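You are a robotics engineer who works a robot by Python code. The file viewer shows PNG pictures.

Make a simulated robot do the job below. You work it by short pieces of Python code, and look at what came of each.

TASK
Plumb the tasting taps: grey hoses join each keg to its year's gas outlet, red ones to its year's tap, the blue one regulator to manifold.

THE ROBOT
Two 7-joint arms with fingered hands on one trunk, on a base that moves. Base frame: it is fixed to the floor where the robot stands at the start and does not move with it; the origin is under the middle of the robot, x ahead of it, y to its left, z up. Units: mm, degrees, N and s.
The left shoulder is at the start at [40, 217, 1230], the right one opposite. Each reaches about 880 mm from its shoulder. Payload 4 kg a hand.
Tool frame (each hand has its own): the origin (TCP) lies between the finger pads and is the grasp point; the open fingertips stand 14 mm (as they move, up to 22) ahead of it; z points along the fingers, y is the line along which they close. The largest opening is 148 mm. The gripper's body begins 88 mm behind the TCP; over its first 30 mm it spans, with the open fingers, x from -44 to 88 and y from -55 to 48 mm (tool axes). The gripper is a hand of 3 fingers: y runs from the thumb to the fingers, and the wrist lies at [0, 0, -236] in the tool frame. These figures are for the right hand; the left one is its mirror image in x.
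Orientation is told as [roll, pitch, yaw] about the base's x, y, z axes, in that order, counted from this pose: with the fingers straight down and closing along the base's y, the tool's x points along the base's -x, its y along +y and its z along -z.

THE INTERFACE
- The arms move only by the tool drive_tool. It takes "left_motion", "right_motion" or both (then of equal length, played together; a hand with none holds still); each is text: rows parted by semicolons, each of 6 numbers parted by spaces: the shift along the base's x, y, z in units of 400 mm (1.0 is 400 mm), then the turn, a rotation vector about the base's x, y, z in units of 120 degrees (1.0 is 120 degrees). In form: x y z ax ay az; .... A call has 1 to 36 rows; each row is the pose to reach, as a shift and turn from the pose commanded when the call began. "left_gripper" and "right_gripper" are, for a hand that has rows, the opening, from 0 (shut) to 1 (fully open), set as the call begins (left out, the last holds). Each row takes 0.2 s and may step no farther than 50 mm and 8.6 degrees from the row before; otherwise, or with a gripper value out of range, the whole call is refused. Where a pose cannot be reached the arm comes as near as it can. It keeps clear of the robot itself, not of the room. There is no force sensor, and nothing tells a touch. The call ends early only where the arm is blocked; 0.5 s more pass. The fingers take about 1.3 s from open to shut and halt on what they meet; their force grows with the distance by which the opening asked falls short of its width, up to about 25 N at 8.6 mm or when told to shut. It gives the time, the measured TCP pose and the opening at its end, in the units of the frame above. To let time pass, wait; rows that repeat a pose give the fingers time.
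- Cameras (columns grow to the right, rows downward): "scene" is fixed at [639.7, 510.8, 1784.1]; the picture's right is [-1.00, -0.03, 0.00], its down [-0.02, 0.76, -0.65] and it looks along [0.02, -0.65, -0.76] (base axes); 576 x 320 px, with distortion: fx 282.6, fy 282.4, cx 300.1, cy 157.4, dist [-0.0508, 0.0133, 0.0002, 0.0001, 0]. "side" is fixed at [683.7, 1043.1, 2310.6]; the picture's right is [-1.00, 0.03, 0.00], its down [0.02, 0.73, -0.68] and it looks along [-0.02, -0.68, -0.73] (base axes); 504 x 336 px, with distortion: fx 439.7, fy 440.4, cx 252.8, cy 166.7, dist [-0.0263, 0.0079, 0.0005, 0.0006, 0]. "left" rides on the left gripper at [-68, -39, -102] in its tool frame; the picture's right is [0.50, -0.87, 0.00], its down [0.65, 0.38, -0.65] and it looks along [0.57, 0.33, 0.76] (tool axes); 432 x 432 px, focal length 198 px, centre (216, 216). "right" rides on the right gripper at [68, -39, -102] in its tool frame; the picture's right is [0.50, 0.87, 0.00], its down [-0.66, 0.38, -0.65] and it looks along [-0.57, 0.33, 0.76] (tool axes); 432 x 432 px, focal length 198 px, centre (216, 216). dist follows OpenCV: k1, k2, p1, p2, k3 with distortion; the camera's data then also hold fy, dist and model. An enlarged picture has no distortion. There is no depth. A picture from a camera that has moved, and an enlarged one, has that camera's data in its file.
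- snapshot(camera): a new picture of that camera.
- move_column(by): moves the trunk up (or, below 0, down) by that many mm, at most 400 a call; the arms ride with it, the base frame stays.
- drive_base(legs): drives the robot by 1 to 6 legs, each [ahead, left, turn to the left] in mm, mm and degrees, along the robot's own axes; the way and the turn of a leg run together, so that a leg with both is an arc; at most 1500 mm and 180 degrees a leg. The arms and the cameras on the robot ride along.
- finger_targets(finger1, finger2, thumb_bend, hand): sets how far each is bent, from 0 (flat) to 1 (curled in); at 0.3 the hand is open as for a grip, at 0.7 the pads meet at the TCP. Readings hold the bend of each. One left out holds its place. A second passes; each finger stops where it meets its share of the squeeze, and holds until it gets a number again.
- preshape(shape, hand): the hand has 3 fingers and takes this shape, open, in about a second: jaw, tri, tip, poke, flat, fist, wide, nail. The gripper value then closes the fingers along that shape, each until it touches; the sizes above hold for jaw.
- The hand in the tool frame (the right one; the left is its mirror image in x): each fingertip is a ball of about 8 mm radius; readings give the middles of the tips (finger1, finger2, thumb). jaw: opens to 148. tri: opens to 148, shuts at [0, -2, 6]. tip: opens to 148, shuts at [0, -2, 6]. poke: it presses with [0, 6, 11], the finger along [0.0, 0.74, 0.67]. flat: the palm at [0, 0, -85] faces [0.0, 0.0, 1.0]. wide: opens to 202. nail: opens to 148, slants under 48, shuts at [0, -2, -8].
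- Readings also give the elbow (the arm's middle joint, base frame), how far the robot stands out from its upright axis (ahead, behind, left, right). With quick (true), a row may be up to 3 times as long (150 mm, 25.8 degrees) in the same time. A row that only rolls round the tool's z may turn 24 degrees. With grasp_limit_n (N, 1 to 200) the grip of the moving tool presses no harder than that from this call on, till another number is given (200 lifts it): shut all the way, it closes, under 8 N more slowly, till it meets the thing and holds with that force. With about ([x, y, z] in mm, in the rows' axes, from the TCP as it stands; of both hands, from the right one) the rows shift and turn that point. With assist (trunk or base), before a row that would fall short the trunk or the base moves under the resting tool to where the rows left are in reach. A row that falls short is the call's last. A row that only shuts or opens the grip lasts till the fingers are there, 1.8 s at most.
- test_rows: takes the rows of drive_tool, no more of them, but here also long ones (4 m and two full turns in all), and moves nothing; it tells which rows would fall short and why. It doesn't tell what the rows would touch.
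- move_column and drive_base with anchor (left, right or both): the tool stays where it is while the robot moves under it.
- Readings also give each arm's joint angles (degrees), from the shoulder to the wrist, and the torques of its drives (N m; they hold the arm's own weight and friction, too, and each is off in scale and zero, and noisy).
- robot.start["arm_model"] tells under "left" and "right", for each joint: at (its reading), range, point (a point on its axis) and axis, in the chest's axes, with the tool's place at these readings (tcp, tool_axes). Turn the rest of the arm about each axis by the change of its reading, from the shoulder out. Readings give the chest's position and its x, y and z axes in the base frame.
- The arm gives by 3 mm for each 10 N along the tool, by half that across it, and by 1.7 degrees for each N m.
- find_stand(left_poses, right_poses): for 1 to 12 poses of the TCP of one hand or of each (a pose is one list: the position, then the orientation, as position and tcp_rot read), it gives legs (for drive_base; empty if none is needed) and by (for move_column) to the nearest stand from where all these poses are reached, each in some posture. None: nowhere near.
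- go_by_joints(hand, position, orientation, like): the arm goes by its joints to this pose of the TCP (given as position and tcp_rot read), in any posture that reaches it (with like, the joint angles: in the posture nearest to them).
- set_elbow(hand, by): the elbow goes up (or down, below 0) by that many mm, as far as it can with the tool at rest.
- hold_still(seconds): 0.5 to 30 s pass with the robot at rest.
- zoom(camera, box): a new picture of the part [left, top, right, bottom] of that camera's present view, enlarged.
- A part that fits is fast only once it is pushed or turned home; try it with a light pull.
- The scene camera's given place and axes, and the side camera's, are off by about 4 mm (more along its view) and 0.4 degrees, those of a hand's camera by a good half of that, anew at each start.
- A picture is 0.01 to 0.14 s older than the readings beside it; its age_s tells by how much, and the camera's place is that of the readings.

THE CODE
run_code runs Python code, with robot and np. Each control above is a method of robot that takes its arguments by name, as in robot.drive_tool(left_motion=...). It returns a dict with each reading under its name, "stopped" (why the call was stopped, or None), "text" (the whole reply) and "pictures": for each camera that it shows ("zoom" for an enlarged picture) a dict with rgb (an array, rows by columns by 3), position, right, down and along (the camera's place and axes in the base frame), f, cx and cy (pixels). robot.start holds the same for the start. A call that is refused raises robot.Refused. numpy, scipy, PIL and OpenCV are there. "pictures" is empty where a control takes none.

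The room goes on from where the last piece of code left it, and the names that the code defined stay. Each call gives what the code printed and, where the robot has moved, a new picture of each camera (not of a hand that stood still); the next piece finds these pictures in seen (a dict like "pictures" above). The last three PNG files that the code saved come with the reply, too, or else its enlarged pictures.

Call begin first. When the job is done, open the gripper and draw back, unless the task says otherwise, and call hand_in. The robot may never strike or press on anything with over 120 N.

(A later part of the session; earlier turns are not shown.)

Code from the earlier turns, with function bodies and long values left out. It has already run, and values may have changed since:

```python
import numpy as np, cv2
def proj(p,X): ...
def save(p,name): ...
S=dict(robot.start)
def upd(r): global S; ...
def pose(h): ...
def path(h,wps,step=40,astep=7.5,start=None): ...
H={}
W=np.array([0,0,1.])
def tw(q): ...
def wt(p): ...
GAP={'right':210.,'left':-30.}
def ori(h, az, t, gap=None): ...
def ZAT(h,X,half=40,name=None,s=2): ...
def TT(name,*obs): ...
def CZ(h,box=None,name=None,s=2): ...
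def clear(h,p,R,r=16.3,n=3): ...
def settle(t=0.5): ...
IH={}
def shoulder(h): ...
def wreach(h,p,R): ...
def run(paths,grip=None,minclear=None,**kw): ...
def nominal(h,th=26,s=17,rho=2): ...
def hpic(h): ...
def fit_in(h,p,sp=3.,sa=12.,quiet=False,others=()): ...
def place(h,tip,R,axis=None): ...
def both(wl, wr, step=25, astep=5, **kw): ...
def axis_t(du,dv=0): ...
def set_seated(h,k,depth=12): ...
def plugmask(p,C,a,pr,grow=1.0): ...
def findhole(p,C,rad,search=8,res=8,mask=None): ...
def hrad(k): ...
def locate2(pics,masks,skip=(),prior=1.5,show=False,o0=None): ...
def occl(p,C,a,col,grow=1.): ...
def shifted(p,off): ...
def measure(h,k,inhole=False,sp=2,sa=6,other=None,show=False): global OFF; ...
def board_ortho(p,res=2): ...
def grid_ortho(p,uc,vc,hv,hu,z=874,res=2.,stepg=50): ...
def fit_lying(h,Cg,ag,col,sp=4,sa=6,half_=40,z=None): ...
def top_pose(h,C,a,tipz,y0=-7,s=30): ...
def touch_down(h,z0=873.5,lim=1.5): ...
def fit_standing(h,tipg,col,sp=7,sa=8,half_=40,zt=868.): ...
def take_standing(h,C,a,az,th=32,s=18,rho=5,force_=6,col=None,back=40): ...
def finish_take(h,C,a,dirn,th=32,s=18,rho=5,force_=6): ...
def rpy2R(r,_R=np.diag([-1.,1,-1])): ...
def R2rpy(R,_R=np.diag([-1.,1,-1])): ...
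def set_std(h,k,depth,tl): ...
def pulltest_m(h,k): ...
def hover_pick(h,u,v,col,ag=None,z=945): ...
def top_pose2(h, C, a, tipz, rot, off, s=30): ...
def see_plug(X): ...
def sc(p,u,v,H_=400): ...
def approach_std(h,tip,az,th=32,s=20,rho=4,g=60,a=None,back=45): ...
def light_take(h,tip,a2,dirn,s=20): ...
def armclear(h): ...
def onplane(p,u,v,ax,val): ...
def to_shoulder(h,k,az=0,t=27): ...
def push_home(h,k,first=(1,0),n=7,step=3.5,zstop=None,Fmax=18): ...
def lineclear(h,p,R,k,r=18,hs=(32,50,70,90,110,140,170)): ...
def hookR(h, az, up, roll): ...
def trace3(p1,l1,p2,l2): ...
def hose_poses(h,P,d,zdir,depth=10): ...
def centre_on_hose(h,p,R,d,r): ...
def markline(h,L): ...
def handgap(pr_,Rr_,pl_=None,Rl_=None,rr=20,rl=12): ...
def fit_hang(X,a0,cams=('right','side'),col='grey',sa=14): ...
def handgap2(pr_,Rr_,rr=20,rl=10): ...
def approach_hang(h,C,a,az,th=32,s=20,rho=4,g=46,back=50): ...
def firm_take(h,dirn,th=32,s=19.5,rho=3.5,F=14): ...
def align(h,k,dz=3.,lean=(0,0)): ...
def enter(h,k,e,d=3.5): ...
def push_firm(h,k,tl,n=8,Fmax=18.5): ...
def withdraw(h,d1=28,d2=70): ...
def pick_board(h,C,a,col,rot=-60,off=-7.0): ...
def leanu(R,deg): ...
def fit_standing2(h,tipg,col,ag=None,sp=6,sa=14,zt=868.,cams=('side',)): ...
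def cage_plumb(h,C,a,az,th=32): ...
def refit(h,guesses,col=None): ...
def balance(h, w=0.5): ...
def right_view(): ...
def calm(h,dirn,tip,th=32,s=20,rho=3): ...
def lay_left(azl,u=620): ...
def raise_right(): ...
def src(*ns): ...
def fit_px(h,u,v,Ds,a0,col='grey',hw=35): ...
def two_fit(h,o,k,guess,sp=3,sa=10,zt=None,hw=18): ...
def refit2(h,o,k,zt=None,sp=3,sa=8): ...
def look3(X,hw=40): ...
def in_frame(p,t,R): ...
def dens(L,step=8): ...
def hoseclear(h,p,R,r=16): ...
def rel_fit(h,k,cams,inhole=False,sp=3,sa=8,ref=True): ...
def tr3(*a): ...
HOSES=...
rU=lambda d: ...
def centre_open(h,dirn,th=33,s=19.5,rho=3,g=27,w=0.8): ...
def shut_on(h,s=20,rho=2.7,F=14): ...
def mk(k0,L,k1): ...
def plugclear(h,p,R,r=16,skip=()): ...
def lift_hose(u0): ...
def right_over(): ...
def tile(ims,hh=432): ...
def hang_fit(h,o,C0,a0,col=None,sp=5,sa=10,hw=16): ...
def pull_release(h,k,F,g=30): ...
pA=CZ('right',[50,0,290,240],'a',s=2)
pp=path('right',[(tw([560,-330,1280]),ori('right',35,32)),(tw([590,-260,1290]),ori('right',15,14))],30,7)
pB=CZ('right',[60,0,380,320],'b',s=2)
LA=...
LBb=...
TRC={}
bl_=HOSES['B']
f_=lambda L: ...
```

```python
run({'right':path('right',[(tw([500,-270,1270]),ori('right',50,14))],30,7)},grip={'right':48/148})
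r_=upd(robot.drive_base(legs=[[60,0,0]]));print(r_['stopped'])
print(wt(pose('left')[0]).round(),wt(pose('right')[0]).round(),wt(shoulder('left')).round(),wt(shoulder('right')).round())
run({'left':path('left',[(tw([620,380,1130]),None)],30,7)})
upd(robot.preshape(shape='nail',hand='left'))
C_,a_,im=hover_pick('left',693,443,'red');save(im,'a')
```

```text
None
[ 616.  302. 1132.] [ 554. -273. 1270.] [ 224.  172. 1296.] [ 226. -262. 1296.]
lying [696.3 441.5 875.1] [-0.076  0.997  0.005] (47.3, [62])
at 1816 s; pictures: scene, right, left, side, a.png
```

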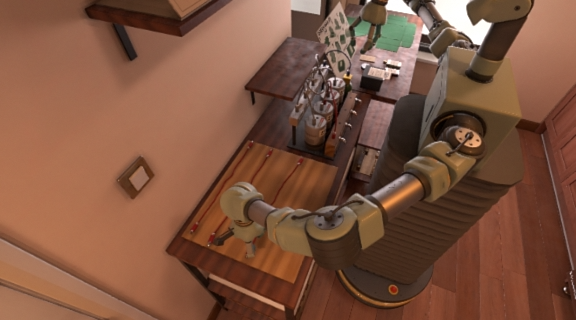

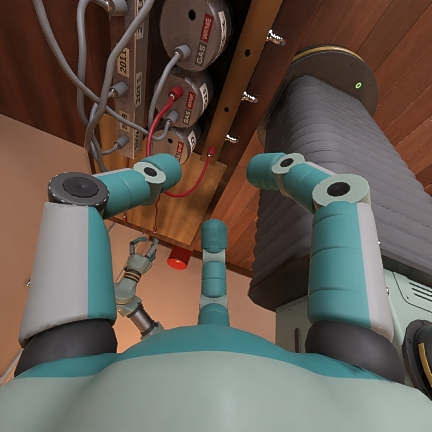

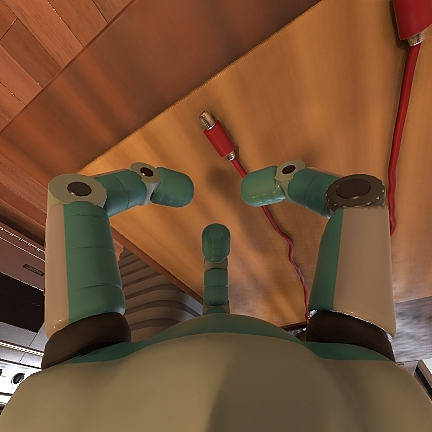

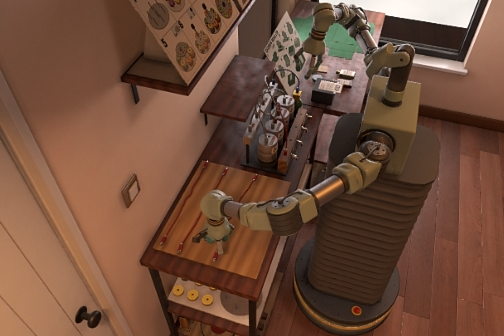

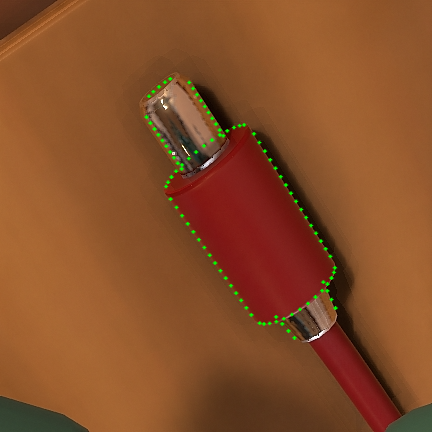

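```python
im=pick_board('left',C_,a_,'red',rot=-60);save(im,'a')
```

```text
lying [695.1 441.5 875.4] [-0.086  0.996 -0.005] (33.8, [30])
(np.float64(1.4708139124918358), np.float64(0.30450483660099764), None)
touch [704.8 410.6 868.2] [-0.8 -0.   2.5]
gap 9.6 [[-15.1, 7.5, -8.3], [16.1, 8.8, -8.0], [0.0, -8.2, -7.7]]
[[-11.5, 6.0, -9.0], [14.1, 9.3, -8.0], [-0.5, -2.6, -7.7]]
at 1826 s; pictures: scene, left, side, a.png
```

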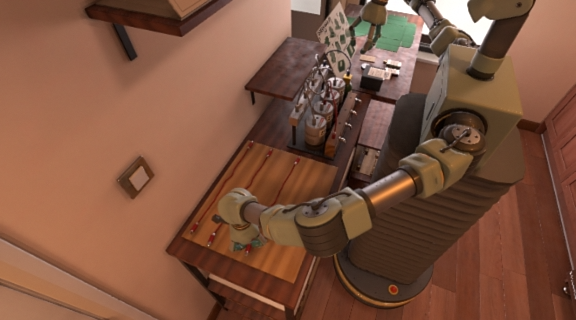

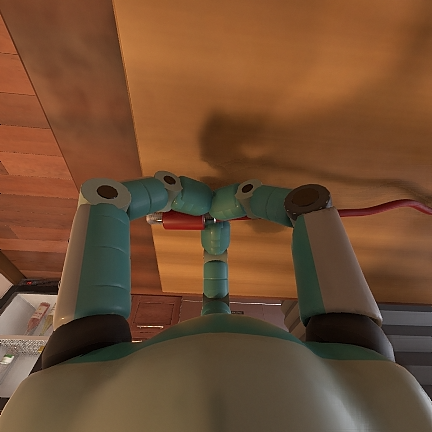

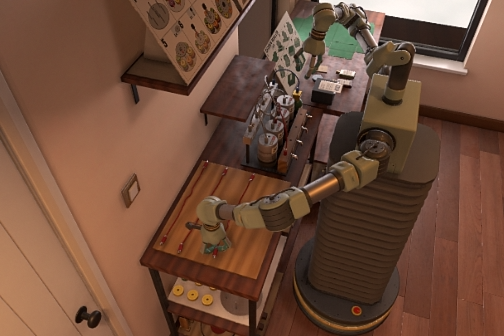

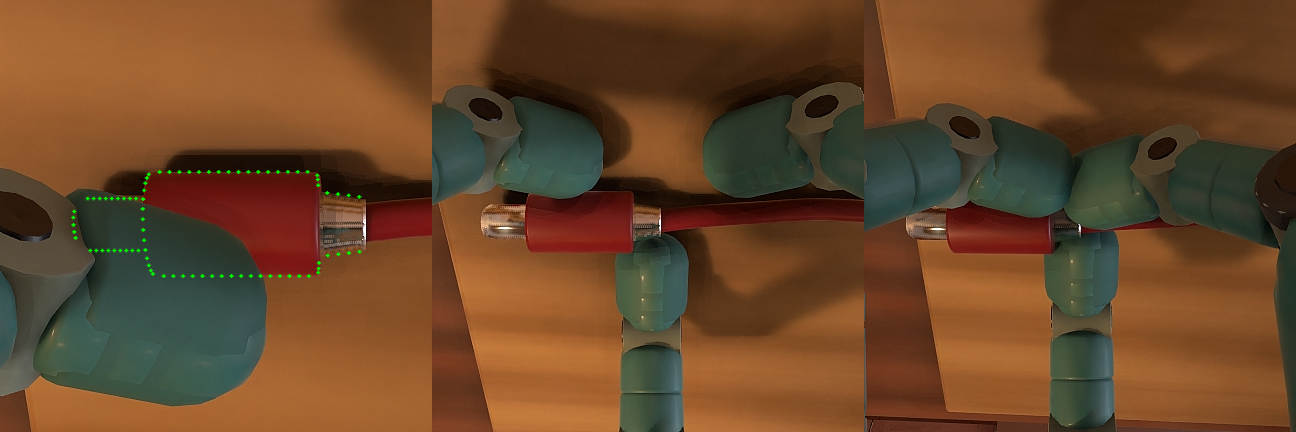

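```python
lift_hose(700);right_over()
pR=CZ('right',[108,108,324,324],None,s=2);pL=CZ('left',[108,108,324,324],None,s=2);save(np.hstack([pR['rgb'],pL['rgb']]),'a')
print(proj(pR,tw([610,207,940])),proj(pL,tw([610,207,940])))
```

```text
hose clearance 71 gap 245
[223.57031745 134.28687085] [544.73292293 215.90501699]
at 1838 s; pictures: scene, right, left, side, a.png
```

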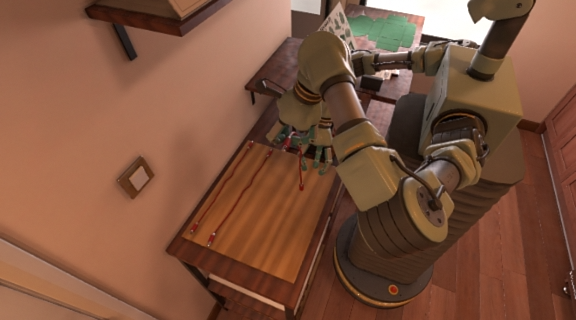

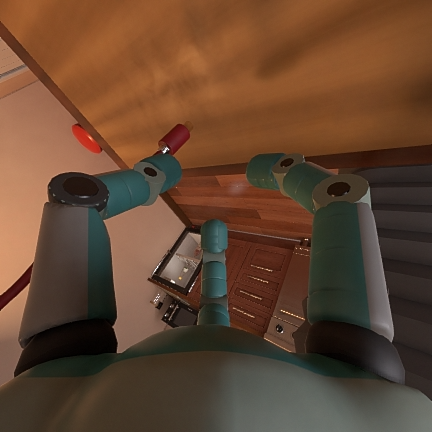

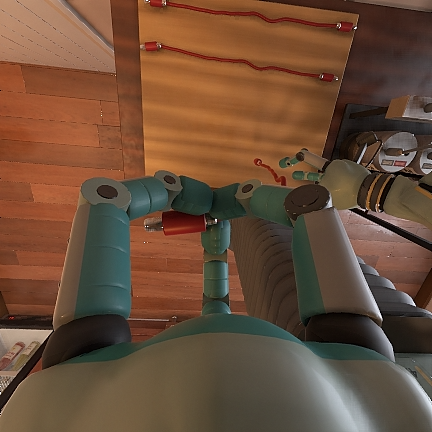

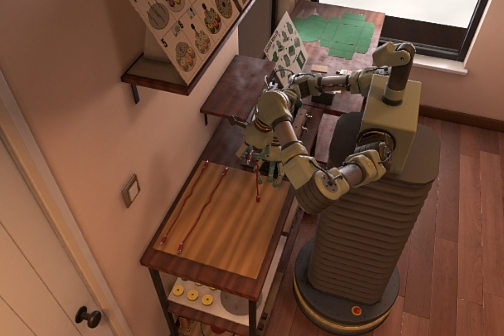

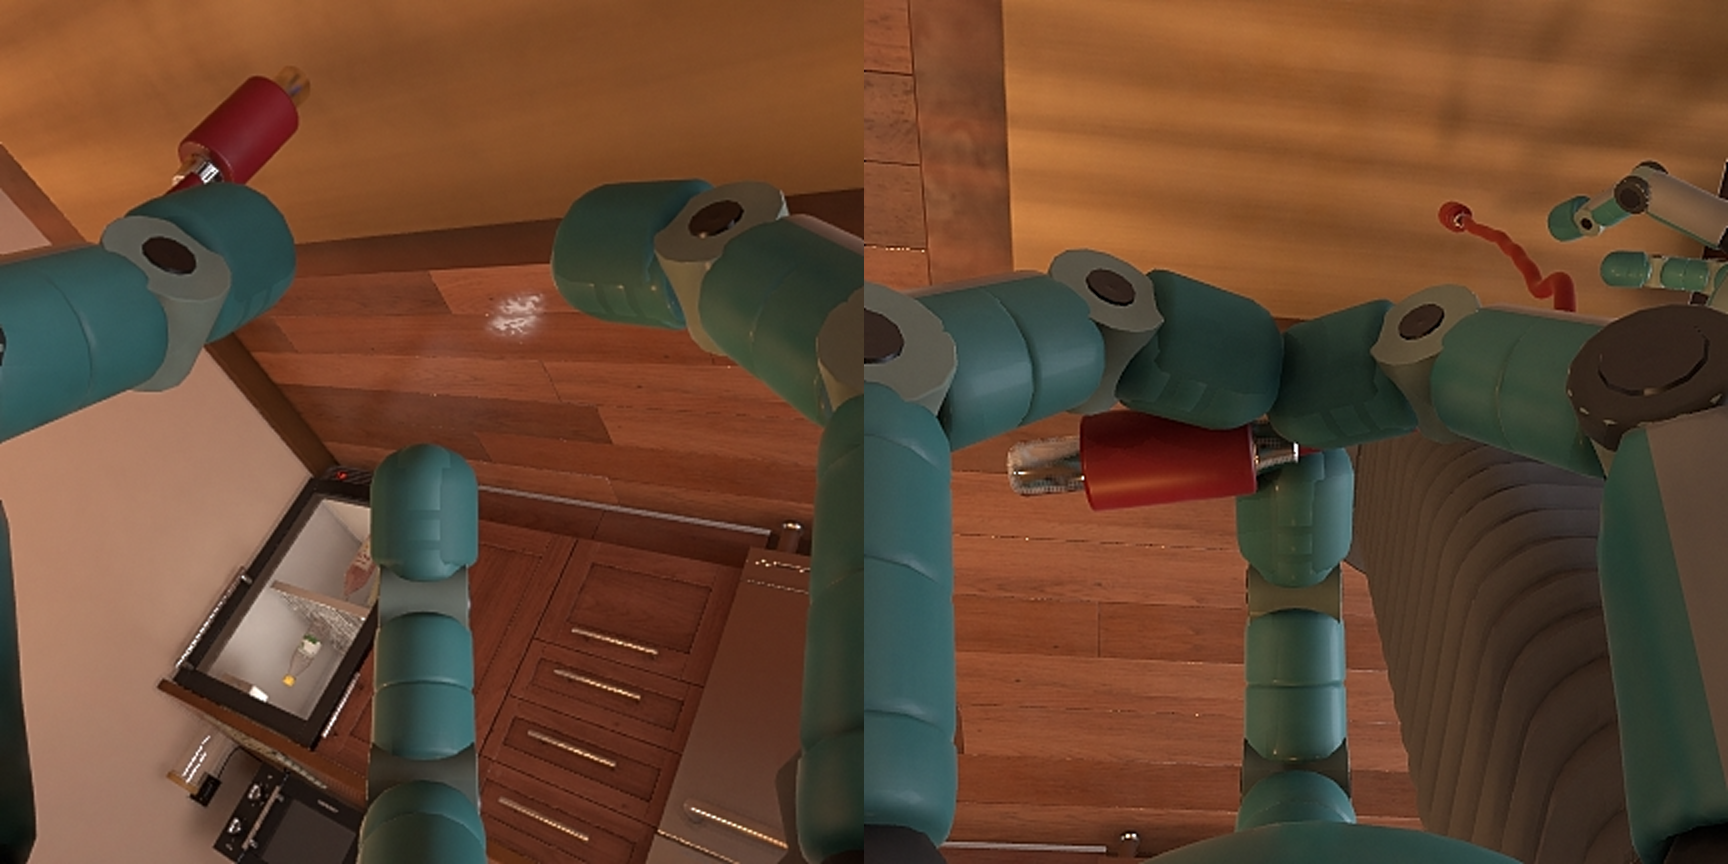

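```python
X_=TT('plug',(pR,240,128),(pL,1455-864,216))
C_,a_,im=hang_fit('right','side',X_-13*W,-W,hw=12);save(im,'a')
```

```text
plug [614.7 182.2 953.4] [1.3, 1.3]
(33.1, [13, 27]) [612.9 202.2 933.5] [ 0.03  0.02 -1.  ] right theta 31.2 side 1.6 s [48.4 74.  71.7] d [112.4  87.5  68.2] rho 96.0 lat 25.2 tip [-12.5 -40.5 113.5]
at 1840 s; pictures: a.png
```

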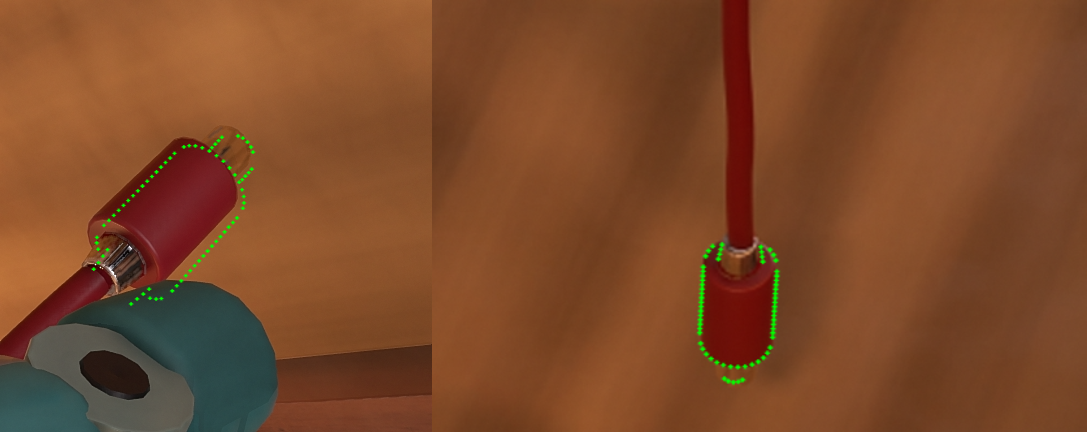

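```python
settle(3)
X_=tw([613,195,948])
pq=[ZAT('right',X_,42,None,s=1),ZAT('left',X_,30,None,s=1),ZAT('side',X_,14,None,s=1),ZAT('scene',X_,18,None,s=1)]
for q in pq:print(q['rgb'].shape)
save(np.hstack([cv2.copyMakeBorder(q['rgb'],0,432-q['rgb'].shape[0],0,432-q['rgb'].shape[1],0) if q['rgb'].shape[1]<=432 else q['rgb'][:432,:432] for q in pq]),'a')
```

```text
(432, 432, 3)
(432, 432, 3)
(332, 504, 3)
(320, 576, 3)
Traceback (most recent call last):
  File "code404", line 5, in <module>
    save(np.hstack([cv2.copyMakeBorder(q['rgb'],0,432-q['rgb'].shape[0],0,432-q['rgb'].shape[1],0) if q['rgb'].shape[1]<=432 else q['rgb'][:432,:432] for q in pq]),'a')
         ~~~~~~~~~^^^^^^^^^^^^^^^^^^^^^^^^^^^^^^^^^^^^^^^^^^^^^^^^^^^^^^^^^^^^^^^^^^^^^^^^^^^^^^^^^^^^^^^^^^^^^^^^^^^^^^^^^^^^^^^^^^^^^^^^^^^^^^^^^^^^^^^^^^^^^^^^^
ValueError: all the input array dimensions except for the concatenation axis must match exactly, but along dimension 0, the array at index 0 has size 432 and the array at index 2 has size 332
at 1846 s; pictures: scene, side, 3182_zoom.png, 3184_zoom.png, 3186_zoom.png
```

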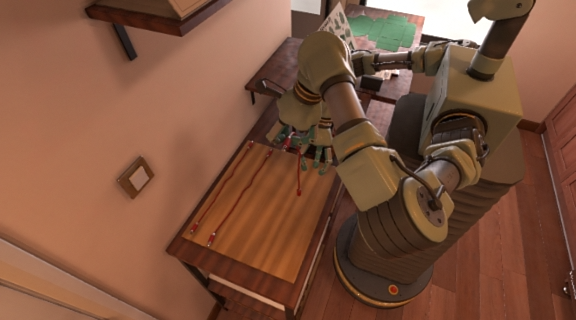

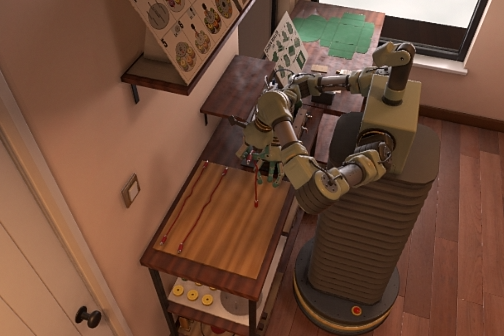

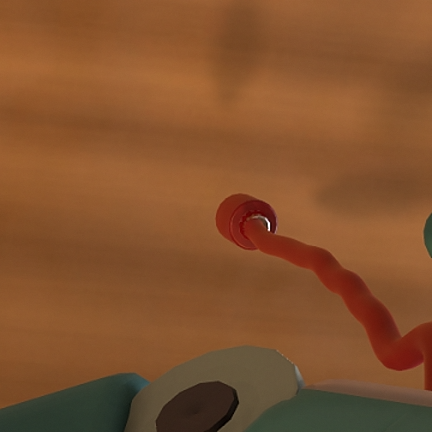

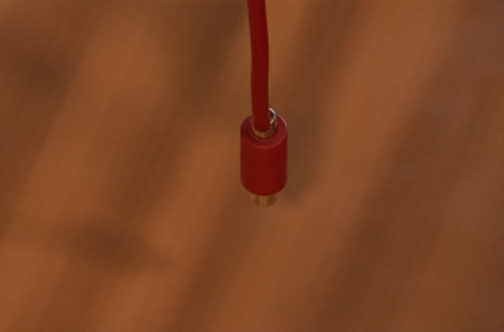

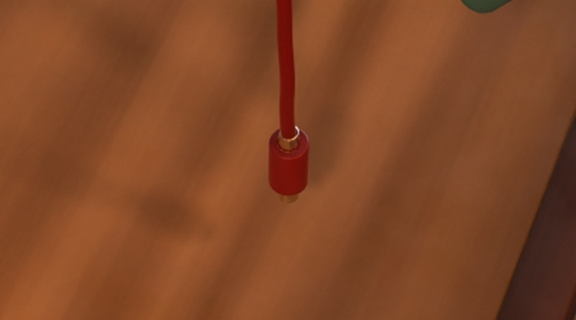

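```python
def redc(cam,X,half):
    p=ZAT(cam,X,half,None,s=1);im=p['rgb'].astype(int);m=(im[...,0]>1.9*im[...,1]+25)&(im[...,0]>50)
    m=cv2.morphologyEx(m.astype(np.uint8),cv2.MORPH_OPEN,np.ones((25,25),np.uint8));ys,xs=np.nonzero(m)
    return (round(xs.mean()),round(ys.mean())) if len(xs) else None
settle(5)
print([redc('right',X_,42) for i in range(6)],S['t'])
C_,a_,im=hang_fit('right','side',tw([612,200,936]),-W,hw=12);save(im,'a')
```

```text
[(228, 194), (228, 195), (228, 195), (228, 195), (228, 195), (228, 195)] 1853.0
(43.9, [48, 7]) [614.1 192.9 935.8] [ 0.01 -0.03 -1.  ] right theta 33.9 side 0.4 s [40.7 67.5 66.5] d [105.6  84.1  62. ] rho 91.1 lat 28.2 tip [ -6.1 -36.9 106.3]
at 1853 s; pictures: scene, side, a.png
```

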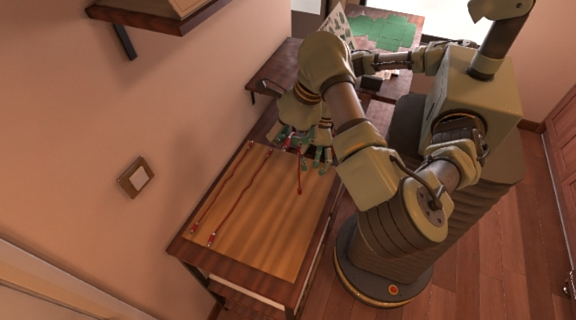

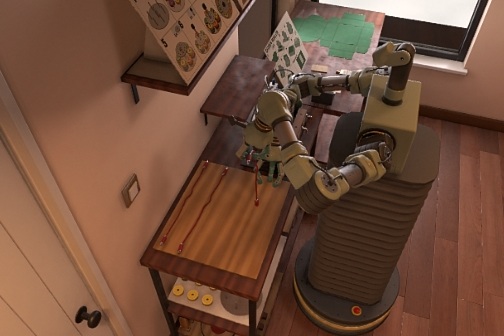

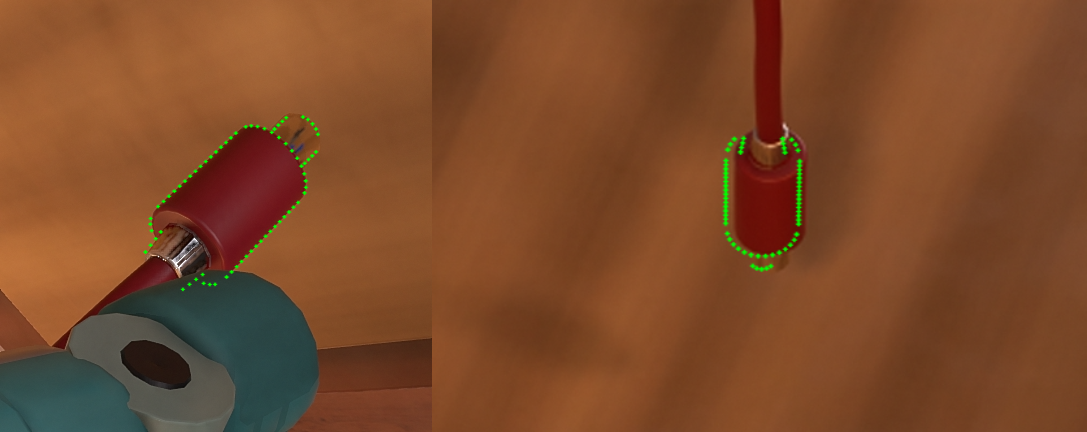

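```python
dirn,im=approach_hang('right',C_,a_,95,th=33,s=20,rho=3,g=50,back=35)
im2=centre_open('right',dirn,s=20,w=1.2);save(np.hstack([im,im2]),'a')
```

```text
(48.4, [63]) right theta 31.9 side 0.3 s [-2.3 23.9 23.9] d [32.5 27.3 31.5] rho 5.9 lat -1.8 tip [ 8.   6.5 31.8]
(48.0, [53]) right theta 33.7 side 1.3 s [ 2.9 22.  20.5] d [22.3 19.2 19.1] rho 5.0 lat -0.4 tip [10.3  5.5 30.9]
at 1860 s; pictures: scene, right, side, a.png
```

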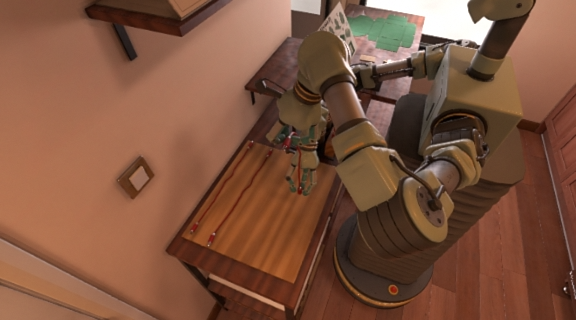

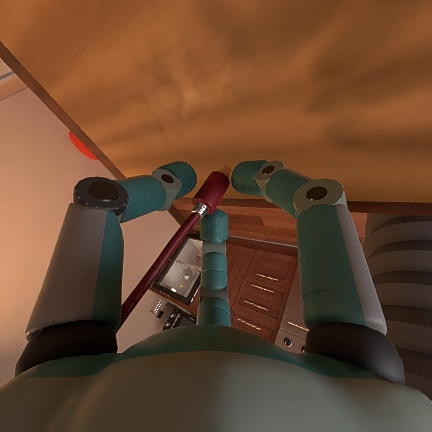

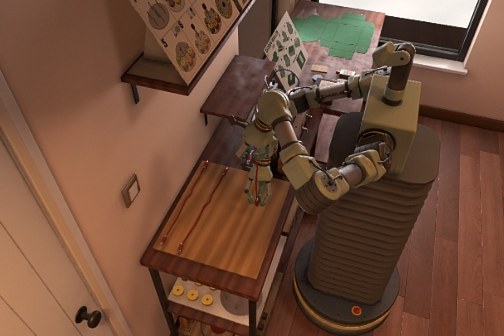

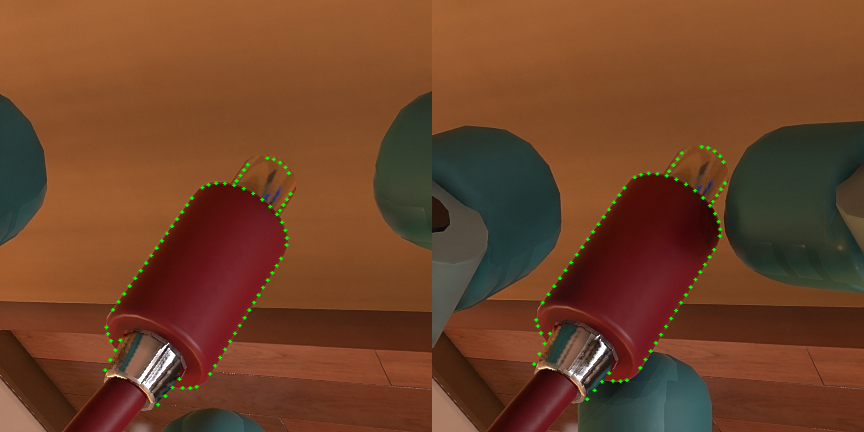

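```python
im=shut_on('right',s=19.6,F=14);save(im,'a')
```

```text
corr [-0.5  1.9 -0.4]
gap 11.5 [[11.2, 6.7, 6.2], [-13.3, 7.8, 5.9], [0.5, -13.8, 6.0]]
(30.1, [29]) right theta 19.0 side 3.5 s [12.1 19.9 17.9] d [15.  11.4 15.5] rho 2.7 lat -2.9 tip [ 5.4  4.3 33.9]
gap 12.3 [[10.8, 7.3, 6.1], [-13.3, 7.8, 5.9], [0.1, -12.8, 4.7]]
(31.7, [22]) right theta 18.2 side 3.3 s [12.2 19.5 18.8] d [15.  11.1 14.8] rho 2.7 lat -3.2 tip [ 4.8  4.6 33.8]
at 1865 s; pictures: scene, right, side, a.png
```

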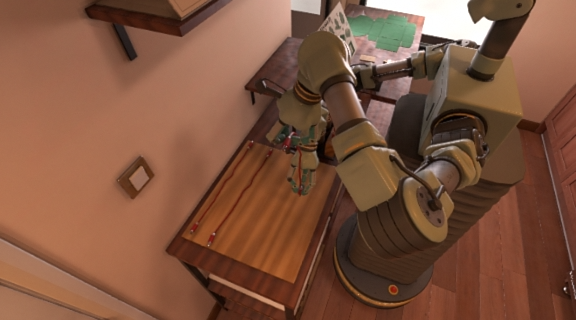

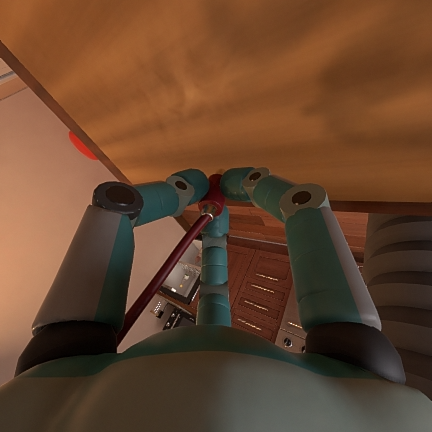

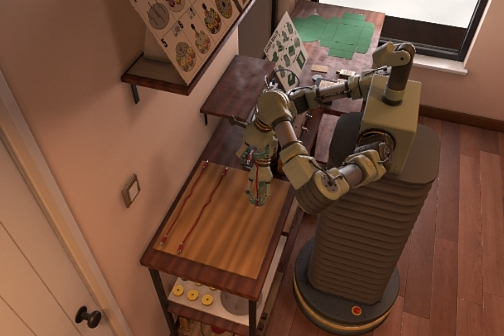

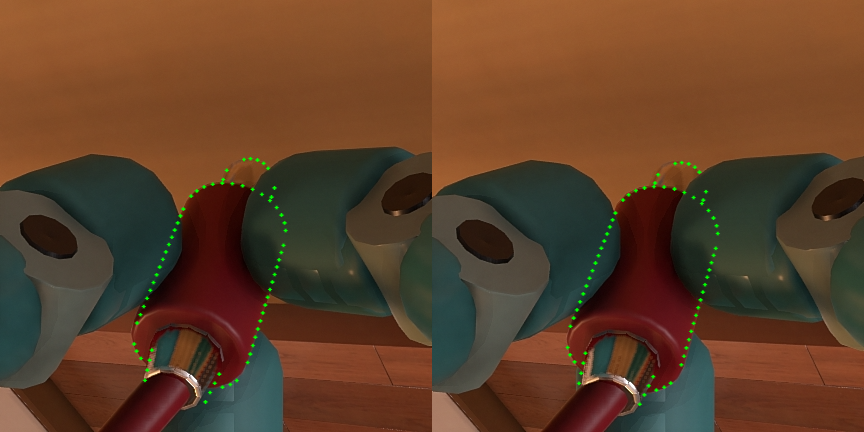

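```python
im0=lay_left(-122);raise_right()
im1=fit_in('right',hpic('right'),2,8)
C_,a_=fit_hang(tw([610,247,894]),-W,cams=('scene','side','left'),col='red');save(np.hstack([im0,im1]),'b')
```

```text
(33.8, [17]) right theta 14.0 side 3.1 s [13.6 17.9 17.9] d [14.4 10.8 14.2] rho 2.0 lat -2.4 tip [ 3.8  3.2 33.5]
[611.6 248.  891.3] [ 0.17  0.36 -0.92] (-13.7, [0, 0, 12])
at 1884 s; pictures: scene, right, left, side, a.png, b.png
```

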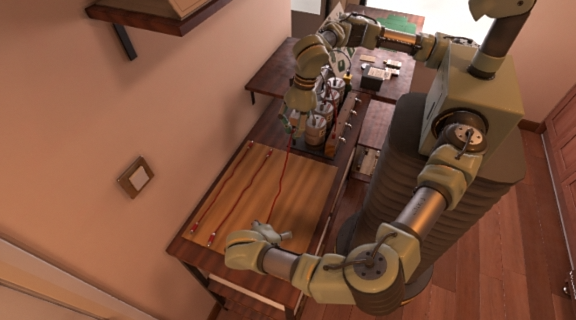

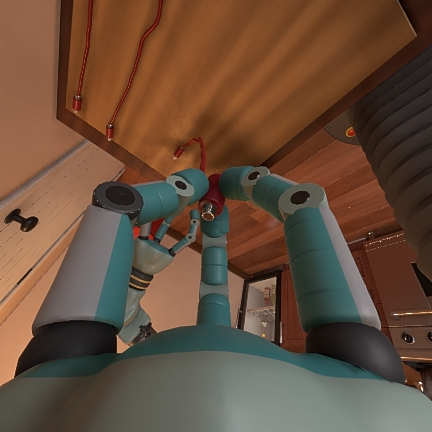

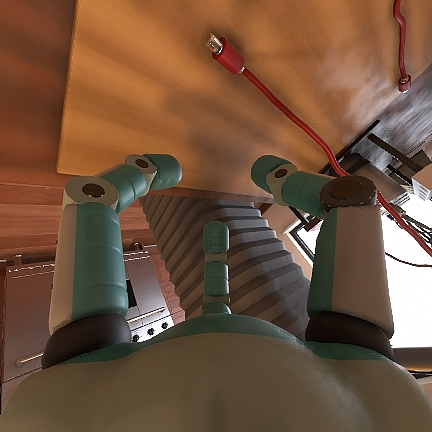

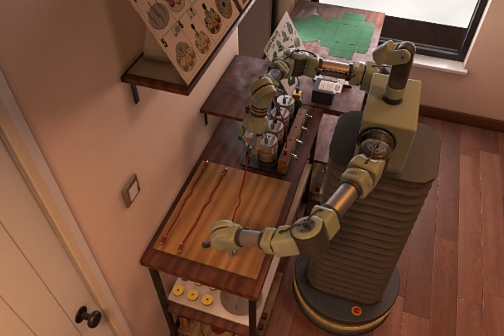

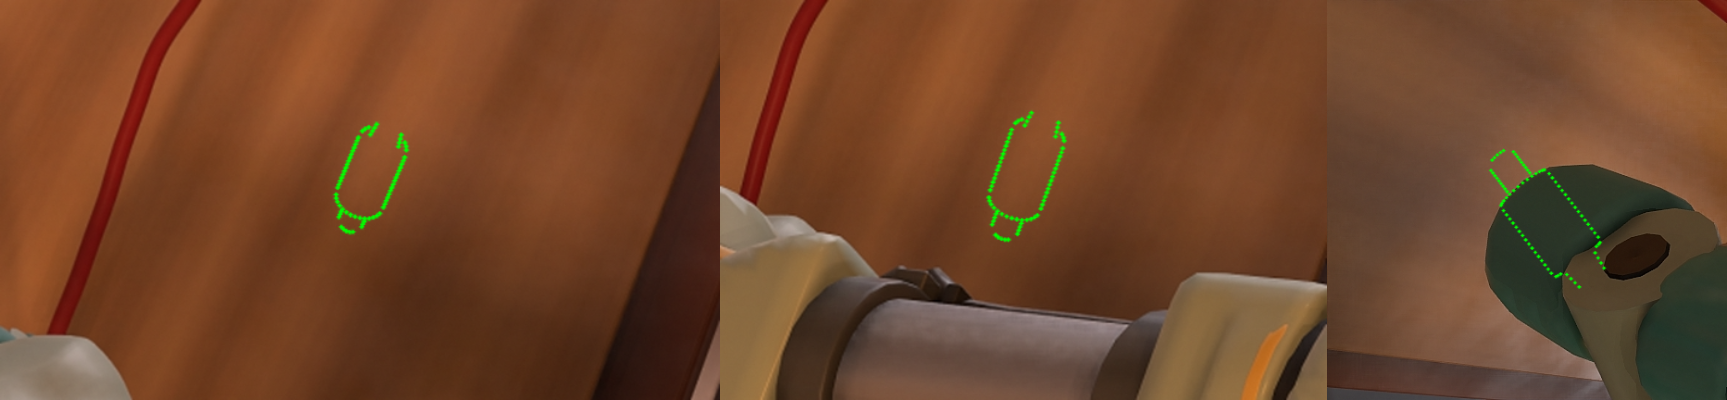

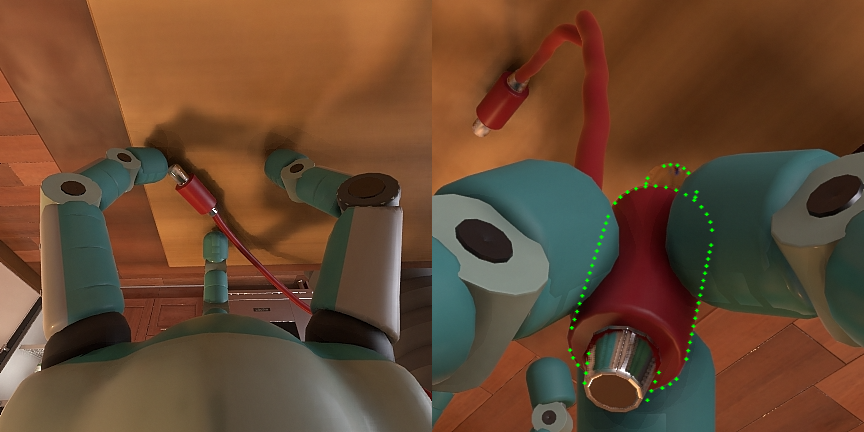

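```python
t_=pose('right')[0]
ZAT('scene',t_+W*10,36,'a',s=2);ZAT('side',t_+W*10,28,'b',s=2);CZ('left',[216,100,432,316],'c',s=2)
```

```text
at 1884 s; pictures: a.png, b.png, c.png
```

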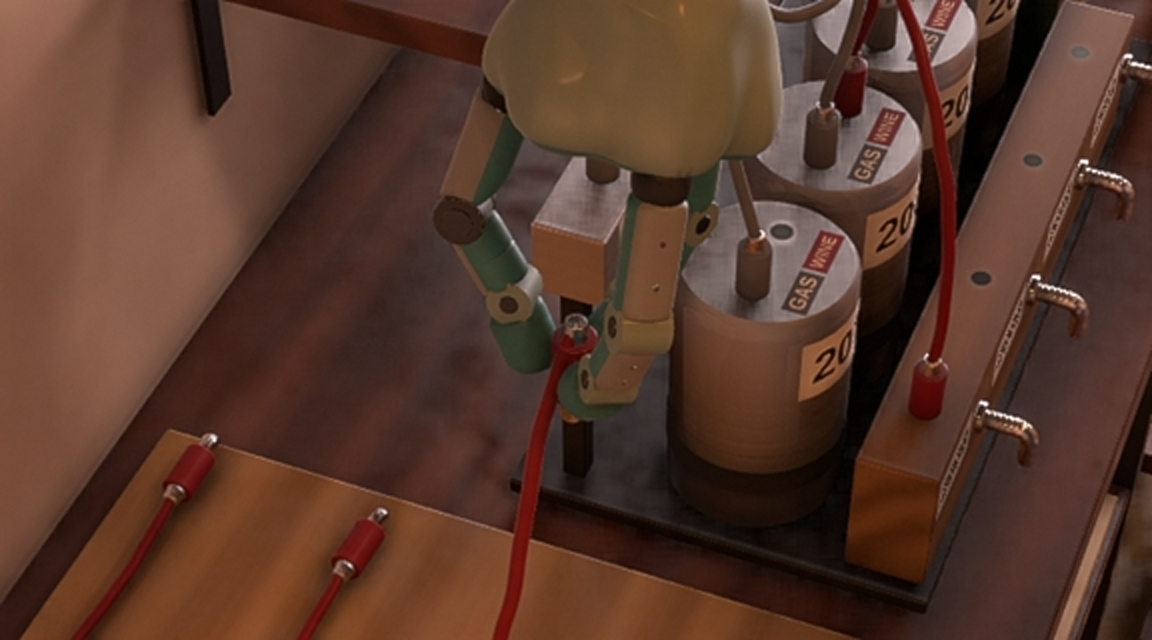

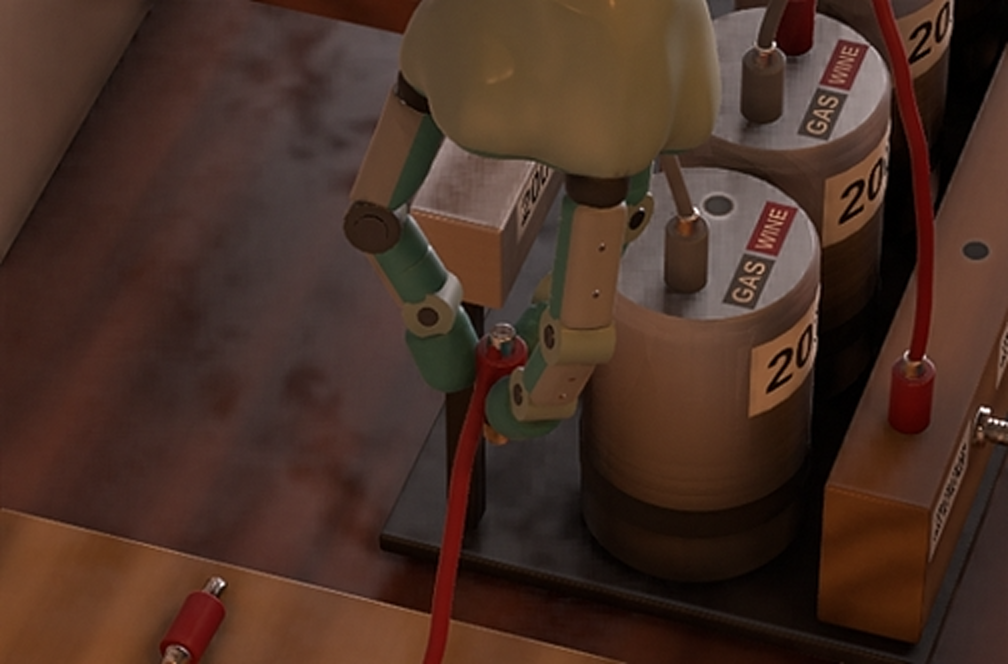

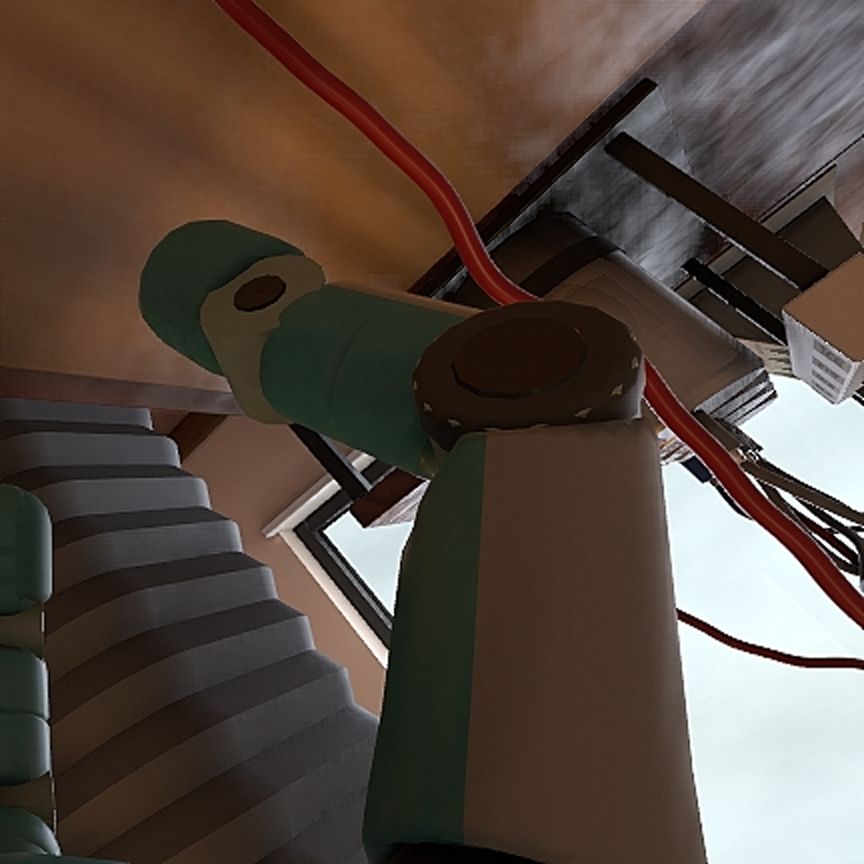

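```python
both([(tw([615,455,1020]),ori('left',-88,32))],[(tw([635,170,1060]),ori('right',78,5))],step=15,astep=5);settle(1)
t_=pose('right')[0]
ZAT('scene',t_+W*10,36,'a',s=2);im1=fit_in('right',hpic('right'),2,8);save(im1,'b')
```

```text
(31.7, [19]) right theta 12.0 side 0.3 s [12.6 15.6 16.8] d [13.2 12.5 13.2] rho 0.8 lat -1.1 tip [ 3.6  3.2 31.9]
at 1888 s; pictures: scene, right, left, side, a.png, b.png
```

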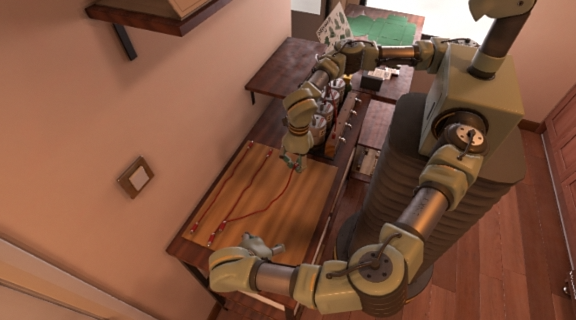

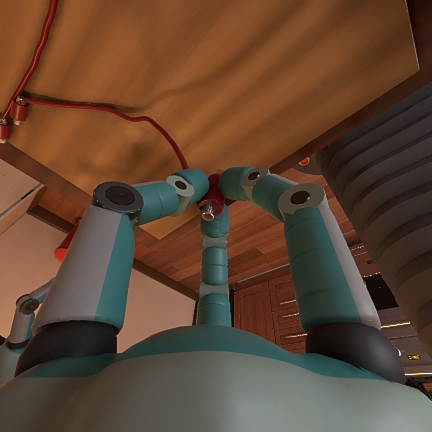

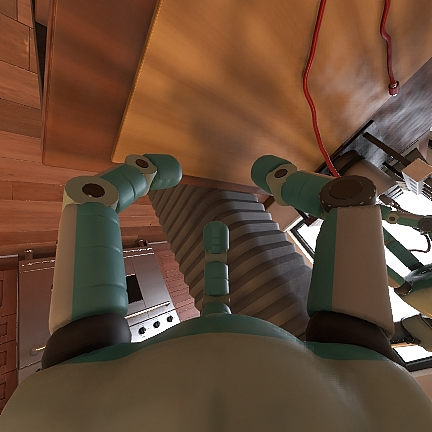

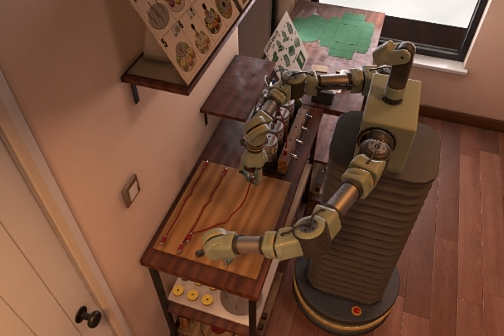

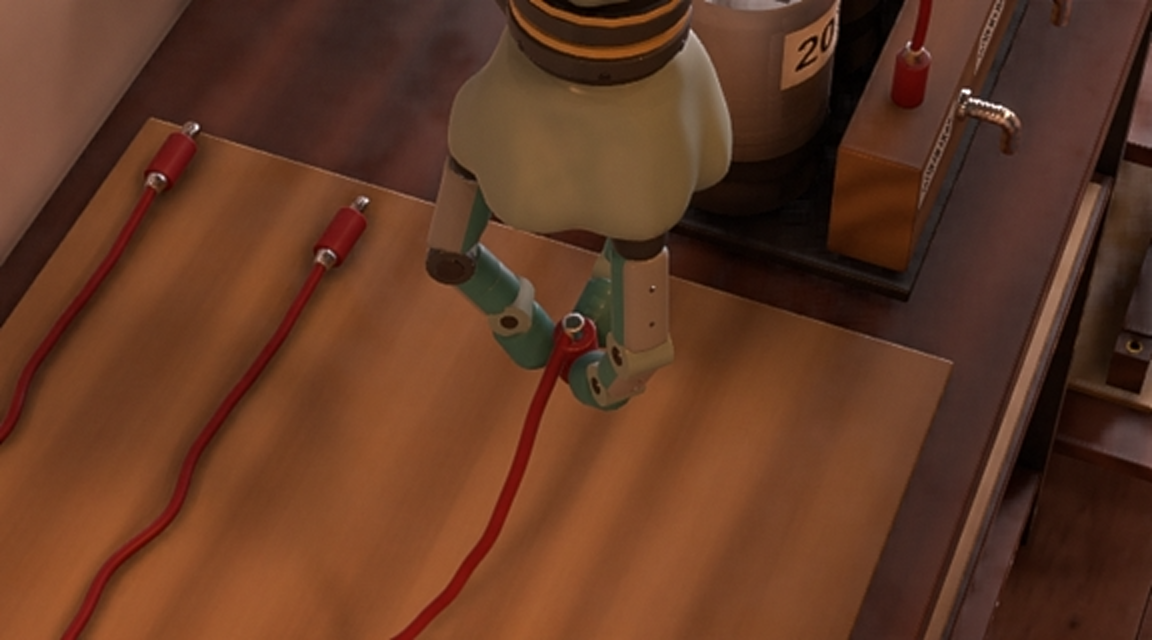

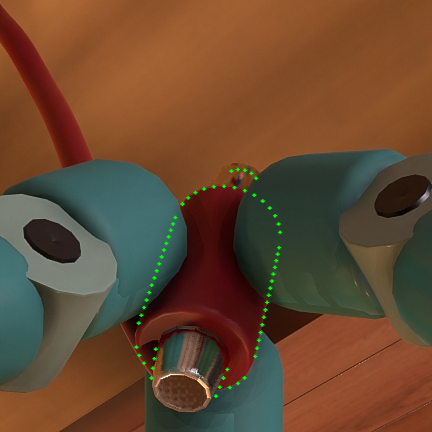

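```python
both([(tw([600,470,1030]),ori('left',-88,32)),(tw([600,470,1030]),ori('left',-88,32))],[(tw([625,170,1180]),ori('right',78,10)),(tw([620,175,1262]),ori('right',78,12))],step=9,astep=5);settle(2)
pR=CZ('right',[100,20,320,240],'a',s=2);pL=CZ('left',[100,0,340,240],'b',s=2)
```

```text
at 1896 s; pictures: scene, right, left, side, a.png, b.png
```

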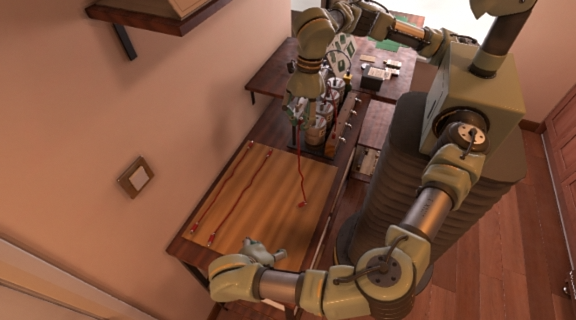

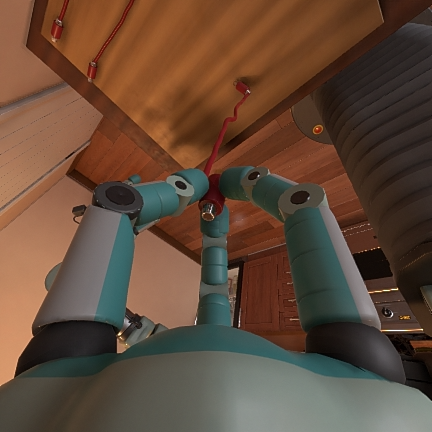

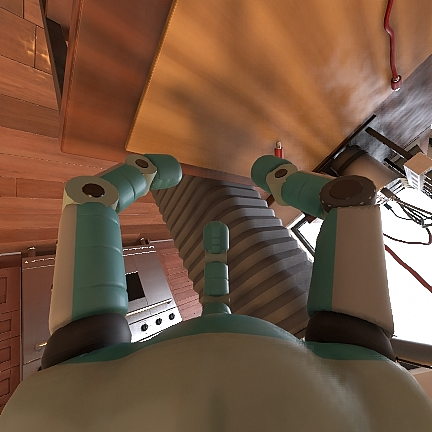

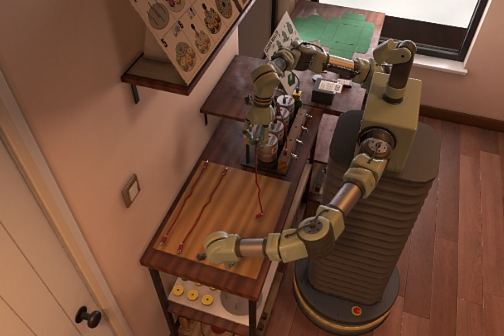

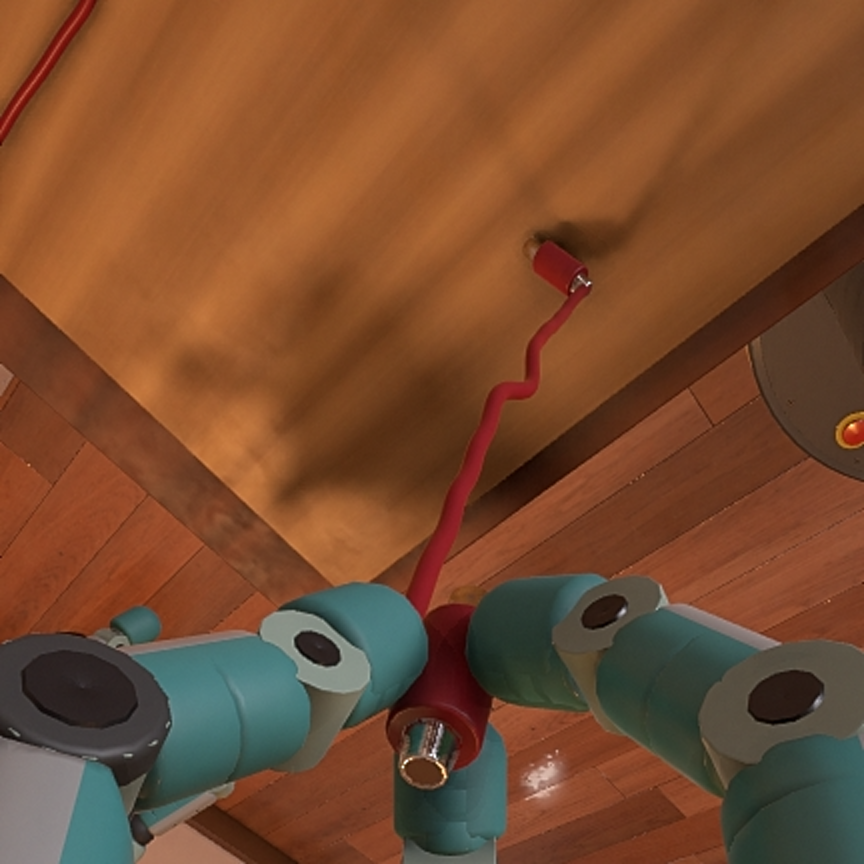

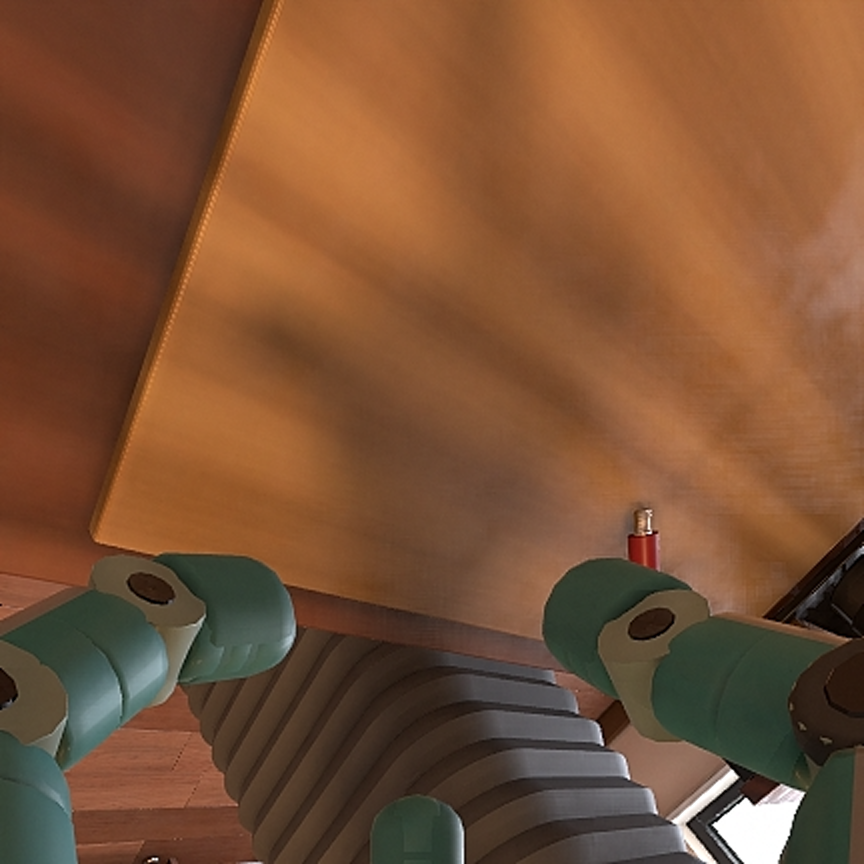

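```python
X_=TT('pin',(pR,530,246),(pL,644,512));X2_=TT('front',(pR,541,253),(pL,644,534))
both([(tw([590,420,1000]),ori('left',-88,32))],[(tw([628,178,1277]),ori('right',78,12))],step=9,astep=5);settle(2)
pR=CZ('right',[100,20,320,240],'a',s=2);pL=CZ('left',[100,0,340,240],'b',s=2);pS=ZAT('scene',X_,24,'c',s=1)
```

```text
pin [616.3 214.2 872.8] [0.9, 0.9]
front [609.5 210.5 879.1] [0.5, 0.5]
at 1901 s; pictures: scene, right, left, side, a.png, b.png, c.png
```

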